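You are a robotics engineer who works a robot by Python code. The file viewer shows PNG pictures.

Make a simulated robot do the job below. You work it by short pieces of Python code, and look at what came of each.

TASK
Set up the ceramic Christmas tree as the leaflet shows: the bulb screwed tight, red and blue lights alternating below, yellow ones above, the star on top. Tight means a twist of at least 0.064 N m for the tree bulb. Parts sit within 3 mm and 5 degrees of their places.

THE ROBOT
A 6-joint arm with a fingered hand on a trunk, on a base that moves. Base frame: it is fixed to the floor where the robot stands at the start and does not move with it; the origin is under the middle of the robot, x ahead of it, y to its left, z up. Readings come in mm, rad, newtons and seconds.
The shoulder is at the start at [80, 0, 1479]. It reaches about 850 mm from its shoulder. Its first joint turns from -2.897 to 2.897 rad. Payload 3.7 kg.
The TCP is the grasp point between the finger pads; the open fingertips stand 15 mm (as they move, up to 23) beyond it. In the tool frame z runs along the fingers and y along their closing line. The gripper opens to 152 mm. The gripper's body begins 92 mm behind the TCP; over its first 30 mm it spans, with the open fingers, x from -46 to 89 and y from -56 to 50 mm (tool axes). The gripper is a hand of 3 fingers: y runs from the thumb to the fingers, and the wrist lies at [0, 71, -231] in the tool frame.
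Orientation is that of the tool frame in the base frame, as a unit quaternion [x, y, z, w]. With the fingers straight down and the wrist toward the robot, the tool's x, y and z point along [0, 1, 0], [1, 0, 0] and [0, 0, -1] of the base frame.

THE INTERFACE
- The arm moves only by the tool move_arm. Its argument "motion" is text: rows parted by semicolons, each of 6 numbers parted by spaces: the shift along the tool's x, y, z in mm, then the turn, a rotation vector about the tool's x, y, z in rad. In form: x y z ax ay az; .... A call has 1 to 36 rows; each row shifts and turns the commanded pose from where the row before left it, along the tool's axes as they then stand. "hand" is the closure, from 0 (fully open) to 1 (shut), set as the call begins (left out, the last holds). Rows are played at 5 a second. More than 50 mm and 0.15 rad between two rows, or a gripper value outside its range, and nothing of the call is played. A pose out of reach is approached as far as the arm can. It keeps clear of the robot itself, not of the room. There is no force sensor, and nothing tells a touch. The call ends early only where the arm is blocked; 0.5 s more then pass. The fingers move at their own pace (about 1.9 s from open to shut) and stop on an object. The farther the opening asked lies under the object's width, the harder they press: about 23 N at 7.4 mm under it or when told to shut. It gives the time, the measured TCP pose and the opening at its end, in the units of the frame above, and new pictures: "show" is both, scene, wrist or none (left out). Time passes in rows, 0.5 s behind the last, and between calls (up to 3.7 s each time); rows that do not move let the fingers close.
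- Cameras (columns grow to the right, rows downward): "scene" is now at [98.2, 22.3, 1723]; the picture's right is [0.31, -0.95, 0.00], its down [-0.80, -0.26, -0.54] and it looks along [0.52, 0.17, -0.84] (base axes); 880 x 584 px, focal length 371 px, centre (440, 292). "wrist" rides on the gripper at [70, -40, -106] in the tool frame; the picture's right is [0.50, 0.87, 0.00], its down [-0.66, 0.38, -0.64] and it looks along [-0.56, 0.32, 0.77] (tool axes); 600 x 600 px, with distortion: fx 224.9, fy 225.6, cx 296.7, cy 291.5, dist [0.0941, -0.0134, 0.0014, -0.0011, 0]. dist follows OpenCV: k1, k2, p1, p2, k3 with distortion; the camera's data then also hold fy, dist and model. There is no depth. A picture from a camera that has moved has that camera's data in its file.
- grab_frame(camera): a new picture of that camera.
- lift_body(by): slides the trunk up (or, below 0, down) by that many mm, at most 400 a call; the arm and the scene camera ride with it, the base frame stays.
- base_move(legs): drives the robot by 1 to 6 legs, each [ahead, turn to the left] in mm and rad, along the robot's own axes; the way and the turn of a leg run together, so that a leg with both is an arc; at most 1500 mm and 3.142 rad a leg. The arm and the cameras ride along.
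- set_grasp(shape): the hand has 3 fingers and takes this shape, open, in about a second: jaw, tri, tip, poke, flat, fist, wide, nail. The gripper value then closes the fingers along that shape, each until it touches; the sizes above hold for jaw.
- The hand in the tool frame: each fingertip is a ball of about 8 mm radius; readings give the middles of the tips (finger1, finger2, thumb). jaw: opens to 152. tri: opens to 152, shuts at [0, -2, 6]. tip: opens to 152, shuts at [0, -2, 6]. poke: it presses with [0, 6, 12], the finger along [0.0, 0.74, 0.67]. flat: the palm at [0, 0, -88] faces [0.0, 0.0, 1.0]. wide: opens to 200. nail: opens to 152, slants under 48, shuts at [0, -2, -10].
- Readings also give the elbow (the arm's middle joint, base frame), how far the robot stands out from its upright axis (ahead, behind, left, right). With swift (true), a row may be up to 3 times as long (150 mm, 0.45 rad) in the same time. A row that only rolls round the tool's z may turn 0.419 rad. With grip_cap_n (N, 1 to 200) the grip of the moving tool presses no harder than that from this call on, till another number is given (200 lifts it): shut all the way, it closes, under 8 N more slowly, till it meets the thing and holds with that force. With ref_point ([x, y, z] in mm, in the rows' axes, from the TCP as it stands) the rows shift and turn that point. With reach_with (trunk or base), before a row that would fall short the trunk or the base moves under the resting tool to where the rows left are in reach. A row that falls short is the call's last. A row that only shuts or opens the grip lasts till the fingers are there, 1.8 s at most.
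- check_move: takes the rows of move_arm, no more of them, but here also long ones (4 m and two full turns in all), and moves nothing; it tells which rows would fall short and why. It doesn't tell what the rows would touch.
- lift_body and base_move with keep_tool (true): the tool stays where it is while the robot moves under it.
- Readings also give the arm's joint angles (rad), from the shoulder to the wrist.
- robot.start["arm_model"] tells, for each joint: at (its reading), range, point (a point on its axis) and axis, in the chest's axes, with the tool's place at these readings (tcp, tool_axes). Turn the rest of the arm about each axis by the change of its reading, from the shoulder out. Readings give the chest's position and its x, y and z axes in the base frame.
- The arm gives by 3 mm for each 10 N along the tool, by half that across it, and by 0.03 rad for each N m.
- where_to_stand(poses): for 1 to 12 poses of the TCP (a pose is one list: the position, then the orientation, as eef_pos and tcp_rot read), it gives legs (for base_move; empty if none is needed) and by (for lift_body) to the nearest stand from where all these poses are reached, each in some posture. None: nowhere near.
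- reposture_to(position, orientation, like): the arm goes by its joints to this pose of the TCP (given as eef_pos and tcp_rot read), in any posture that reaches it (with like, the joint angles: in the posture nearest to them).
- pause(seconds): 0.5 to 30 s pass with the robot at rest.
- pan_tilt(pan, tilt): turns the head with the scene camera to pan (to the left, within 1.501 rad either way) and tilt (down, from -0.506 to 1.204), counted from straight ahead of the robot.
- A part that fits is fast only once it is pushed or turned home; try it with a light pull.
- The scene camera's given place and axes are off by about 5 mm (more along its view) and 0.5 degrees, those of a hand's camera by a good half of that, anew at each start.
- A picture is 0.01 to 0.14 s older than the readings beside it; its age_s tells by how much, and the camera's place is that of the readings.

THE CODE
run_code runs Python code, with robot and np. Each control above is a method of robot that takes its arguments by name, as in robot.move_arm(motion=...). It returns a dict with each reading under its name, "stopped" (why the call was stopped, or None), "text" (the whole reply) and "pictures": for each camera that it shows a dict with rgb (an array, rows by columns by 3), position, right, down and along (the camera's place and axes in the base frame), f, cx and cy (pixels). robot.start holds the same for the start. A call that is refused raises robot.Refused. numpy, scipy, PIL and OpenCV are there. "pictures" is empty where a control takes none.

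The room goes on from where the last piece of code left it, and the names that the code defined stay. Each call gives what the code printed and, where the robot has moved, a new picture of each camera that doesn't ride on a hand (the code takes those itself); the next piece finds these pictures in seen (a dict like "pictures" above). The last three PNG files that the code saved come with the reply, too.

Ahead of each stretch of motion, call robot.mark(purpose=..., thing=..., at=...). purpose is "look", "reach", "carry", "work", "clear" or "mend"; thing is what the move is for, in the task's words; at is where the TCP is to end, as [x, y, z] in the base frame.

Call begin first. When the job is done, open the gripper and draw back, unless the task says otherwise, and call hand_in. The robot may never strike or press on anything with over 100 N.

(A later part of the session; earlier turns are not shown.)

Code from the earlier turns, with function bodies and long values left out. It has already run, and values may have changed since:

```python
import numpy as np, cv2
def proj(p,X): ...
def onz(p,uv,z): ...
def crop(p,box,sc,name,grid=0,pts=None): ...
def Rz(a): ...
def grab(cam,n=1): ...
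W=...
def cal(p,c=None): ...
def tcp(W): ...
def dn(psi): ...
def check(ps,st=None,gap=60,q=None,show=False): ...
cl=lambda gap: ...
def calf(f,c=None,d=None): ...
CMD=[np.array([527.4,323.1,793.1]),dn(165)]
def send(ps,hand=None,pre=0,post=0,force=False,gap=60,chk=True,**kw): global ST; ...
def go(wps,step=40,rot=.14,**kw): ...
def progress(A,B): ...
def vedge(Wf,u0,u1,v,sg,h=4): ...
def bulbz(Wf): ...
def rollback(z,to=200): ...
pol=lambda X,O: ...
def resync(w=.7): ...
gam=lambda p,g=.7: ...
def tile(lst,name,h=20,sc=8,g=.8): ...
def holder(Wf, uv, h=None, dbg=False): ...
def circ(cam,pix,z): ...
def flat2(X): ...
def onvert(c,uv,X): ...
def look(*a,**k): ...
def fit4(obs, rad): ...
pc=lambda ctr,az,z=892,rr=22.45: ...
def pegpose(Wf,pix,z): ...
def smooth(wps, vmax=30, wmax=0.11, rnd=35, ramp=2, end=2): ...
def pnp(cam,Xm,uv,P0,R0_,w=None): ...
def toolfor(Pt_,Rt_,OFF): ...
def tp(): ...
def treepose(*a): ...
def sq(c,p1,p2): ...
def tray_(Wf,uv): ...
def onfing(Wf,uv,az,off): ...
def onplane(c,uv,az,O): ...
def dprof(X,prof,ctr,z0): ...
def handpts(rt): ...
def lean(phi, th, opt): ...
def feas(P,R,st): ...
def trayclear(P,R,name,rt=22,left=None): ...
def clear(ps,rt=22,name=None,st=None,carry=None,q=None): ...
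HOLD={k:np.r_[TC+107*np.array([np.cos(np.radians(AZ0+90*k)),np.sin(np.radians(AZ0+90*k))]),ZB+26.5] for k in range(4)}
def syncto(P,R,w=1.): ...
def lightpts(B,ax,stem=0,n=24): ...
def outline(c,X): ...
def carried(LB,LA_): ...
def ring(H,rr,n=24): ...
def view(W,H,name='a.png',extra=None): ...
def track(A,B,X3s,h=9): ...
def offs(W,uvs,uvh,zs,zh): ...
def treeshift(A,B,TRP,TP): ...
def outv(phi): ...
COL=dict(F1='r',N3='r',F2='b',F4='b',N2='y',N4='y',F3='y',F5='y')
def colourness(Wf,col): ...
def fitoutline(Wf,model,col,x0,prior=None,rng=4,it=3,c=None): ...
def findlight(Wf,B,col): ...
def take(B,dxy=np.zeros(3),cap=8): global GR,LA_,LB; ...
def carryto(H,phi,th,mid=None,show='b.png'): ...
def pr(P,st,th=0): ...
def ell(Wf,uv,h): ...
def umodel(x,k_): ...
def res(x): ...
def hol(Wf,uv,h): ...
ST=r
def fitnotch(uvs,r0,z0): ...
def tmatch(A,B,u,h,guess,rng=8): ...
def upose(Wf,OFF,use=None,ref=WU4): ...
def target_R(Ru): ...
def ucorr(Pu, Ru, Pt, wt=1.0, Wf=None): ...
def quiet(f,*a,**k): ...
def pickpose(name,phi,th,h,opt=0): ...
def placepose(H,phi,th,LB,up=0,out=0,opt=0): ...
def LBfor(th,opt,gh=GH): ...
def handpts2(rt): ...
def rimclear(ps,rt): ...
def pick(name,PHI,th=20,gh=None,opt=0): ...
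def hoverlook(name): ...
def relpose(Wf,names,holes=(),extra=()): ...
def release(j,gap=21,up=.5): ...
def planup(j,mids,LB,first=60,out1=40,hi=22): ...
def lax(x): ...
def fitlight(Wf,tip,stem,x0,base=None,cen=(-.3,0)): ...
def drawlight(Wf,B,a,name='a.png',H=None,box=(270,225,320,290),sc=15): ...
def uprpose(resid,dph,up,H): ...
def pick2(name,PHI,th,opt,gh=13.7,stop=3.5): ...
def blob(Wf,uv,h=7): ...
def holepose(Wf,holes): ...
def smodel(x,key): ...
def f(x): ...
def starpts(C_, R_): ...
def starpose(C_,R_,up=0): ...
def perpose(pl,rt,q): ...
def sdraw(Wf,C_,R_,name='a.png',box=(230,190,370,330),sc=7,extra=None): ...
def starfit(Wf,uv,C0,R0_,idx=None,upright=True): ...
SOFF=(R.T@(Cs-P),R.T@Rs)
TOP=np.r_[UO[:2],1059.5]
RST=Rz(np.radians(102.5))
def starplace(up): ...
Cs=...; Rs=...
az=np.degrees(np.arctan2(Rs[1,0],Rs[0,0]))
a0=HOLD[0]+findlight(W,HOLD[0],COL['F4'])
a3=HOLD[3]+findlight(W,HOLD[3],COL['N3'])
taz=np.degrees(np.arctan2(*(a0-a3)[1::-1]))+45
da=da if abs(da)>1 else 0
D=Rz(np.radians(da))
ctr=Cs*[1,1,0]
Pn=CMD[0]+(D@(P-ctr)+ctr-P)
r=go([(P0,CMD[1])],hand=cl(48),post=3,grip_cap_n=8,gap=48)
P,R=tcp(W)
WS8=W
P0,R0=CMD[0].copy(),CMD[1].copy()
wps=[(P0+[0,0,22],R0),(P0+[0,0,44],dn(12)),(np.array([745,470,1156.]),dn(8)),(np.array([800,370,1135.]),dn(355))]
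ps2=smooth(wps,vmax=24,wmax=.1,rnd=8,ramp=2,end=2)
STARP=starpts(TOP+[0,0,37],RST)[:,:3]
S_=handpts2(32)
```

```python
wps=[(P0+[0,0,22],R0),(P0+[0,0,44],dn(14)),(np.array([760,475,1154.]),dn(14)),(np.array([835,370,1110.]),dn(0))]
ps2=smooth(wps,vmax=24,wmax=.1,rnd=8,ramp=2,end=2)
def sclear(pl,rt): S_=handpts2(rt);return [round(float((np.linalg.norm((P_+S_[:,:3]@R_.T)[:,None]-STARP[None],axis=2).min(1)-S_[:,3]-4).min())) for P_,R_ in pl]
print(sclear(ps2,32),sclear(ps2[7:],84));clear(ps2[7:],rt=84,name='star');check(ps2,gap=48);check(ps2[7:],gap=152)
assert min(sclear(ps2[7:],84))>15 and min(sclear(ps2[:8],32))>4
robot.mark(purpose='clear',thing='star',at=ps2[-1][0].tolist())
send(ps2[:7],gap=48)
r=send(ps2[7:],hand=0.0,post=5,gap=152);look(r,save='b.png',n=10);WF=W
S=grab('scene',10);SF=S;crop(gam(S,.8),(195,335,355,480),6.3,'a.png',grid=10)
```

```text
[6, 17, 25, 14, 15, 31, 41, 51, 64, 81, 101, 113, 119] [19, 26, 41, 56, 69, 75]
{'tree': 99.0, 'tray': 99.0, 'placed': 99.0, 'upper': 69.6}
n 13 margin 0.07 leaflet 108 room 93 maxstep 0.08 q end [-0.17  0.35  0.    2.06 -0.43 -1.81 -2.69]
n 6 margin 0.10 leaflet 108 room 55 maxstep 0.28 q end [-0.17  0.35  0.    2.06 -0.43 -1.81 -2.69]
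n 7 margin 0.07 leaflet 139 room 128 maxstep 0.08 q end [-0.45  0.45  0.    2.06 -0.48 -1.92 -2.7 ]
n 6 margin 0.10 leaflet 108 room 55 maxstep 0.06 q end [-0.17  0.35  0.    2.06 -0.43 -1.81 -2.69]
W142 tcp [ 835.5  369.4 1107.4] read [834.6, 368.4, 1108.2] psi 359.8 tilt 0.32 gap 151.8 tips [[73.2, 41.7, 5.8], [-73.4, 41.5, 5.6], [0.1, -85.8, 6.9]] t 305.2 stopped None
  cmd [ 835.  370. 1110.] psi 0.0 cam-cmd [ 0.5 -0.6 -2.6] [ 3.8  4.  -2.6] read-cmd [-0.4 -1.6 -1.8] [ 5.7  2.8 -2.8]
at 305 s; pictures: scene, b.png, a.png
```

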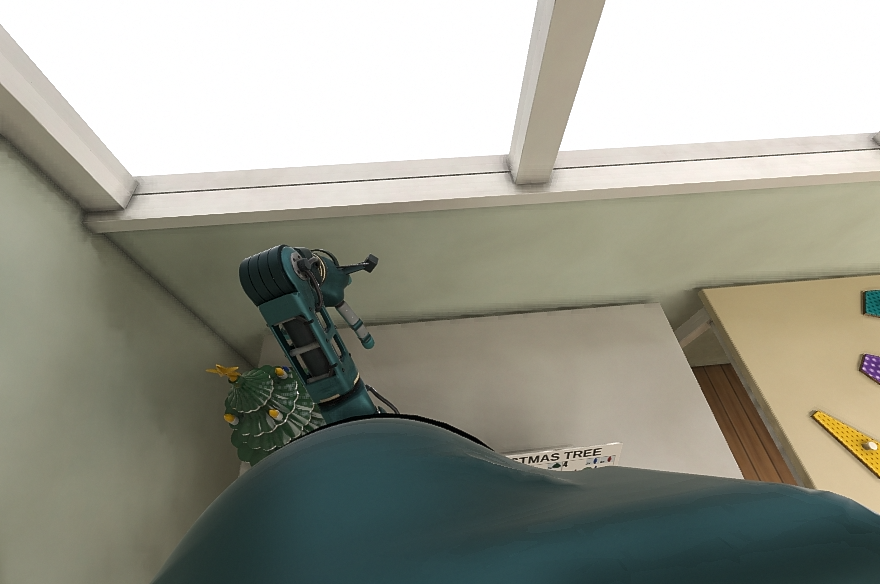

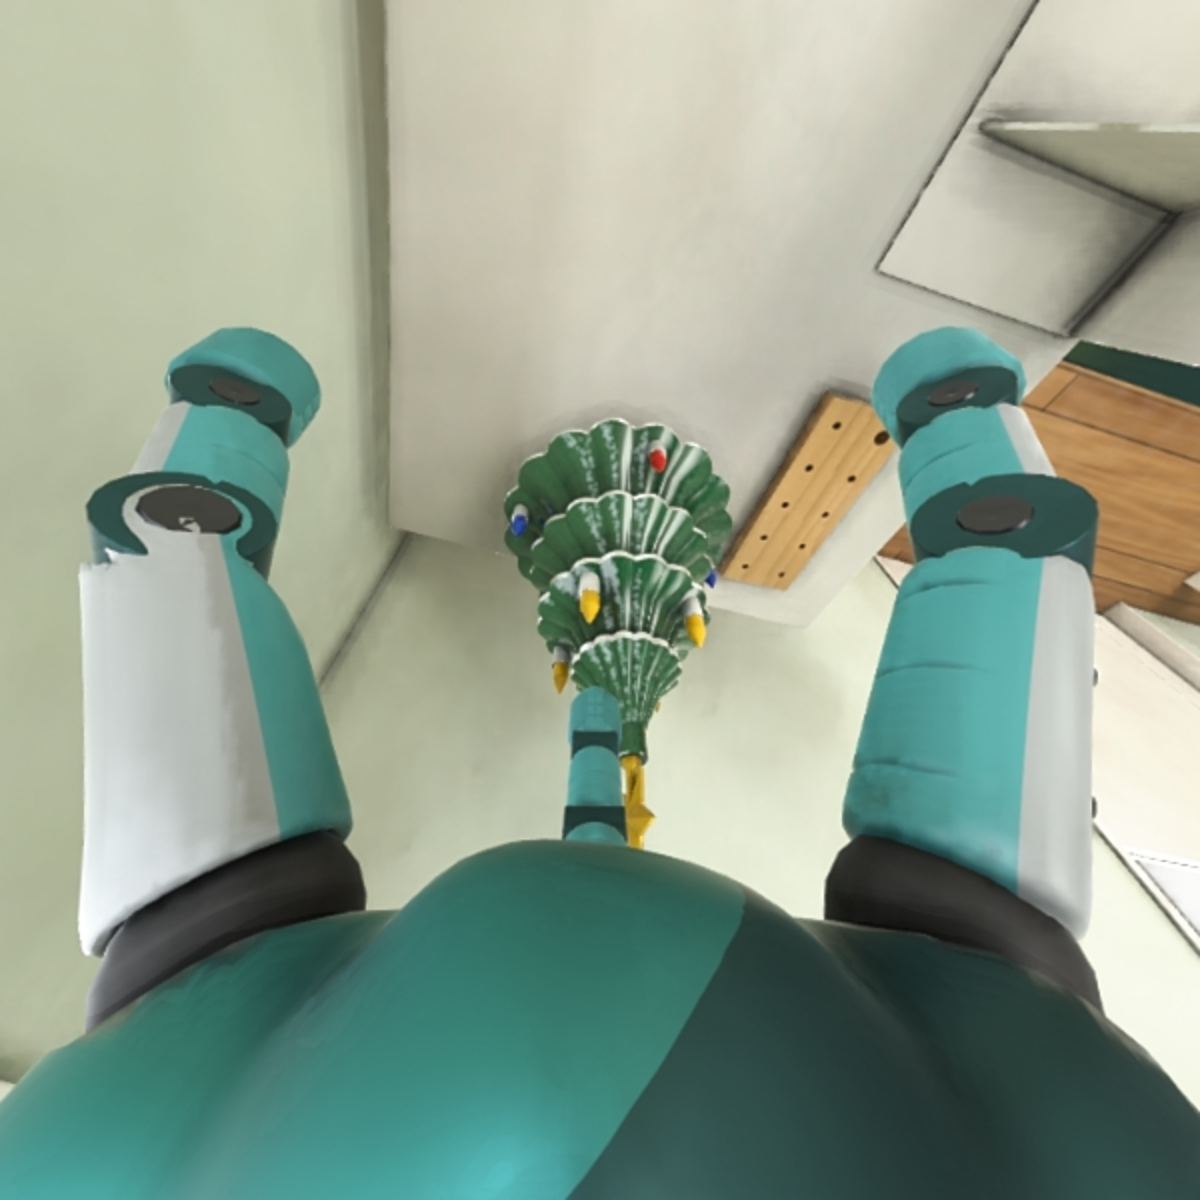

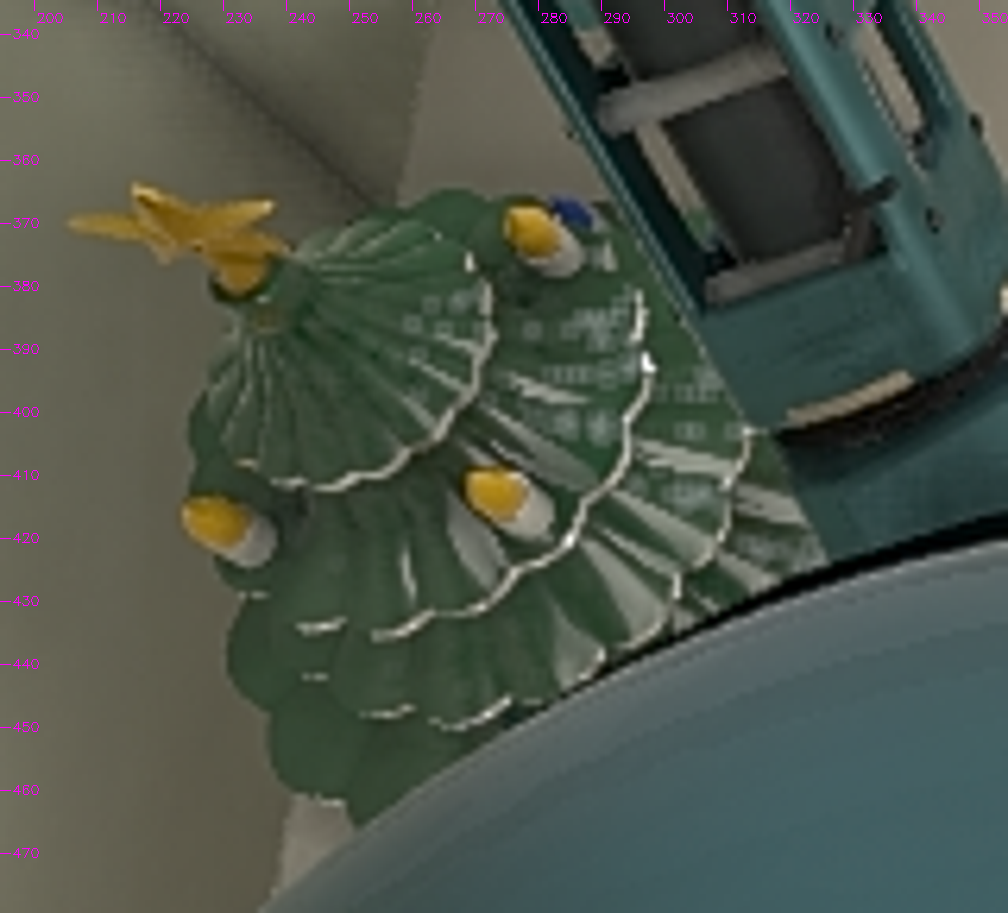

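```python
cS_=cal(SF);zt=TOP[2]+37+8.8
a,b=onz(cS_,(205.8,370.0),zt),onz(cS_,(237.8,367.4),zt);print('star line az',np.degrees(np.arctan2(*(a-b)[1::-1])),'width',np.linalg.norm(a-b))
P,R=tcp(WS8);Cs,Rs=starfit(WS8,[(317.6,235.3),(275.2,301.5),(295.2,296.3),(302.3,222.0),(290,233.6)],P+R@SOFF[0],R@SOFF[1],idx=[0,1,2,3,5],upright=False)
print('released star az',np.degrees(np.arctan2(Rs[1,0],Rs[0,0])),'tilt',np.degrees(Rs[:2,2]))
im=np.ascontiguousarray(gam(WF,.8)['rgb'] if isinstance(gam(WF,.8),dict) else gam(WF,.8))
crop(im[::-1,::-1].copy(),(600-385,600-430,600-240,600-200),5.2,'a.png')
```

```text
star line az 101.63908604655946 width 54.25475682285788
star shift [-0.6 -0.4  0.1] [-0.6 -0.7 -0.2] [-0.3 -0.1 -0.3 -0.2  0.4  0.2  0.2 -0.2  0.1  0.3]
released star az 102.11143107403494 tilt [-0.685  0.526]
at 305 s; pictures: a.png
```

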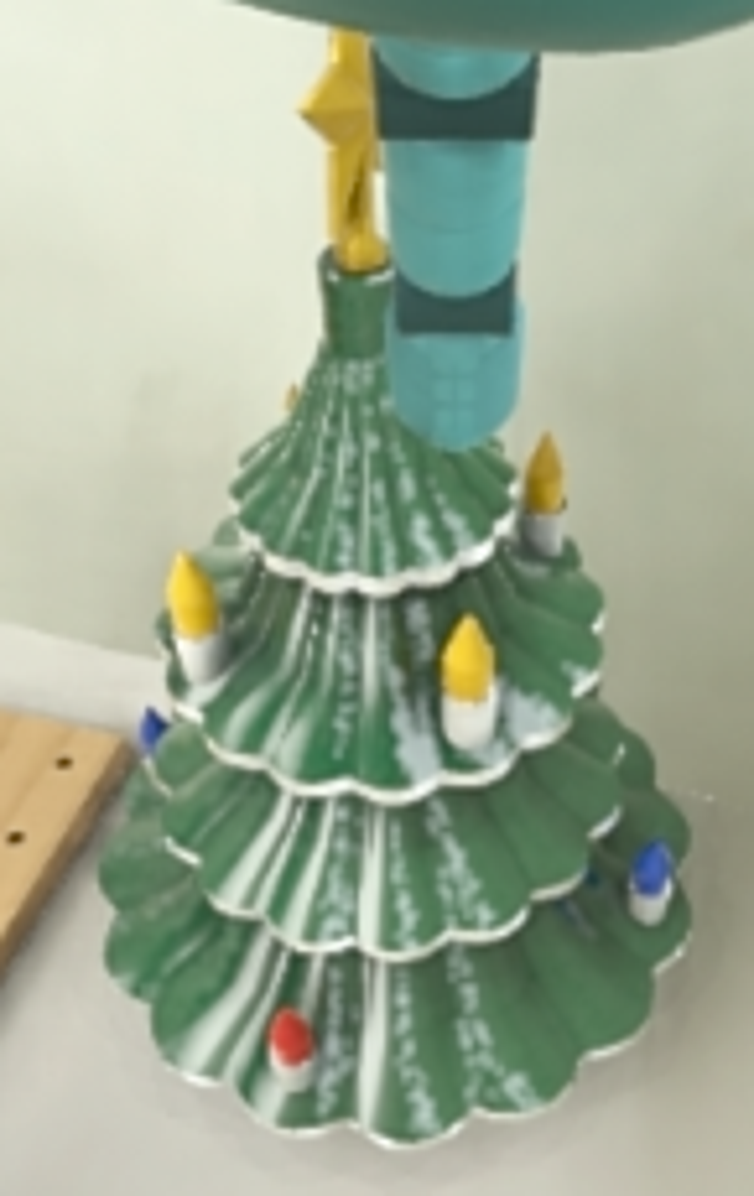

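Request:
hand_in()

```text
Handed in.
```

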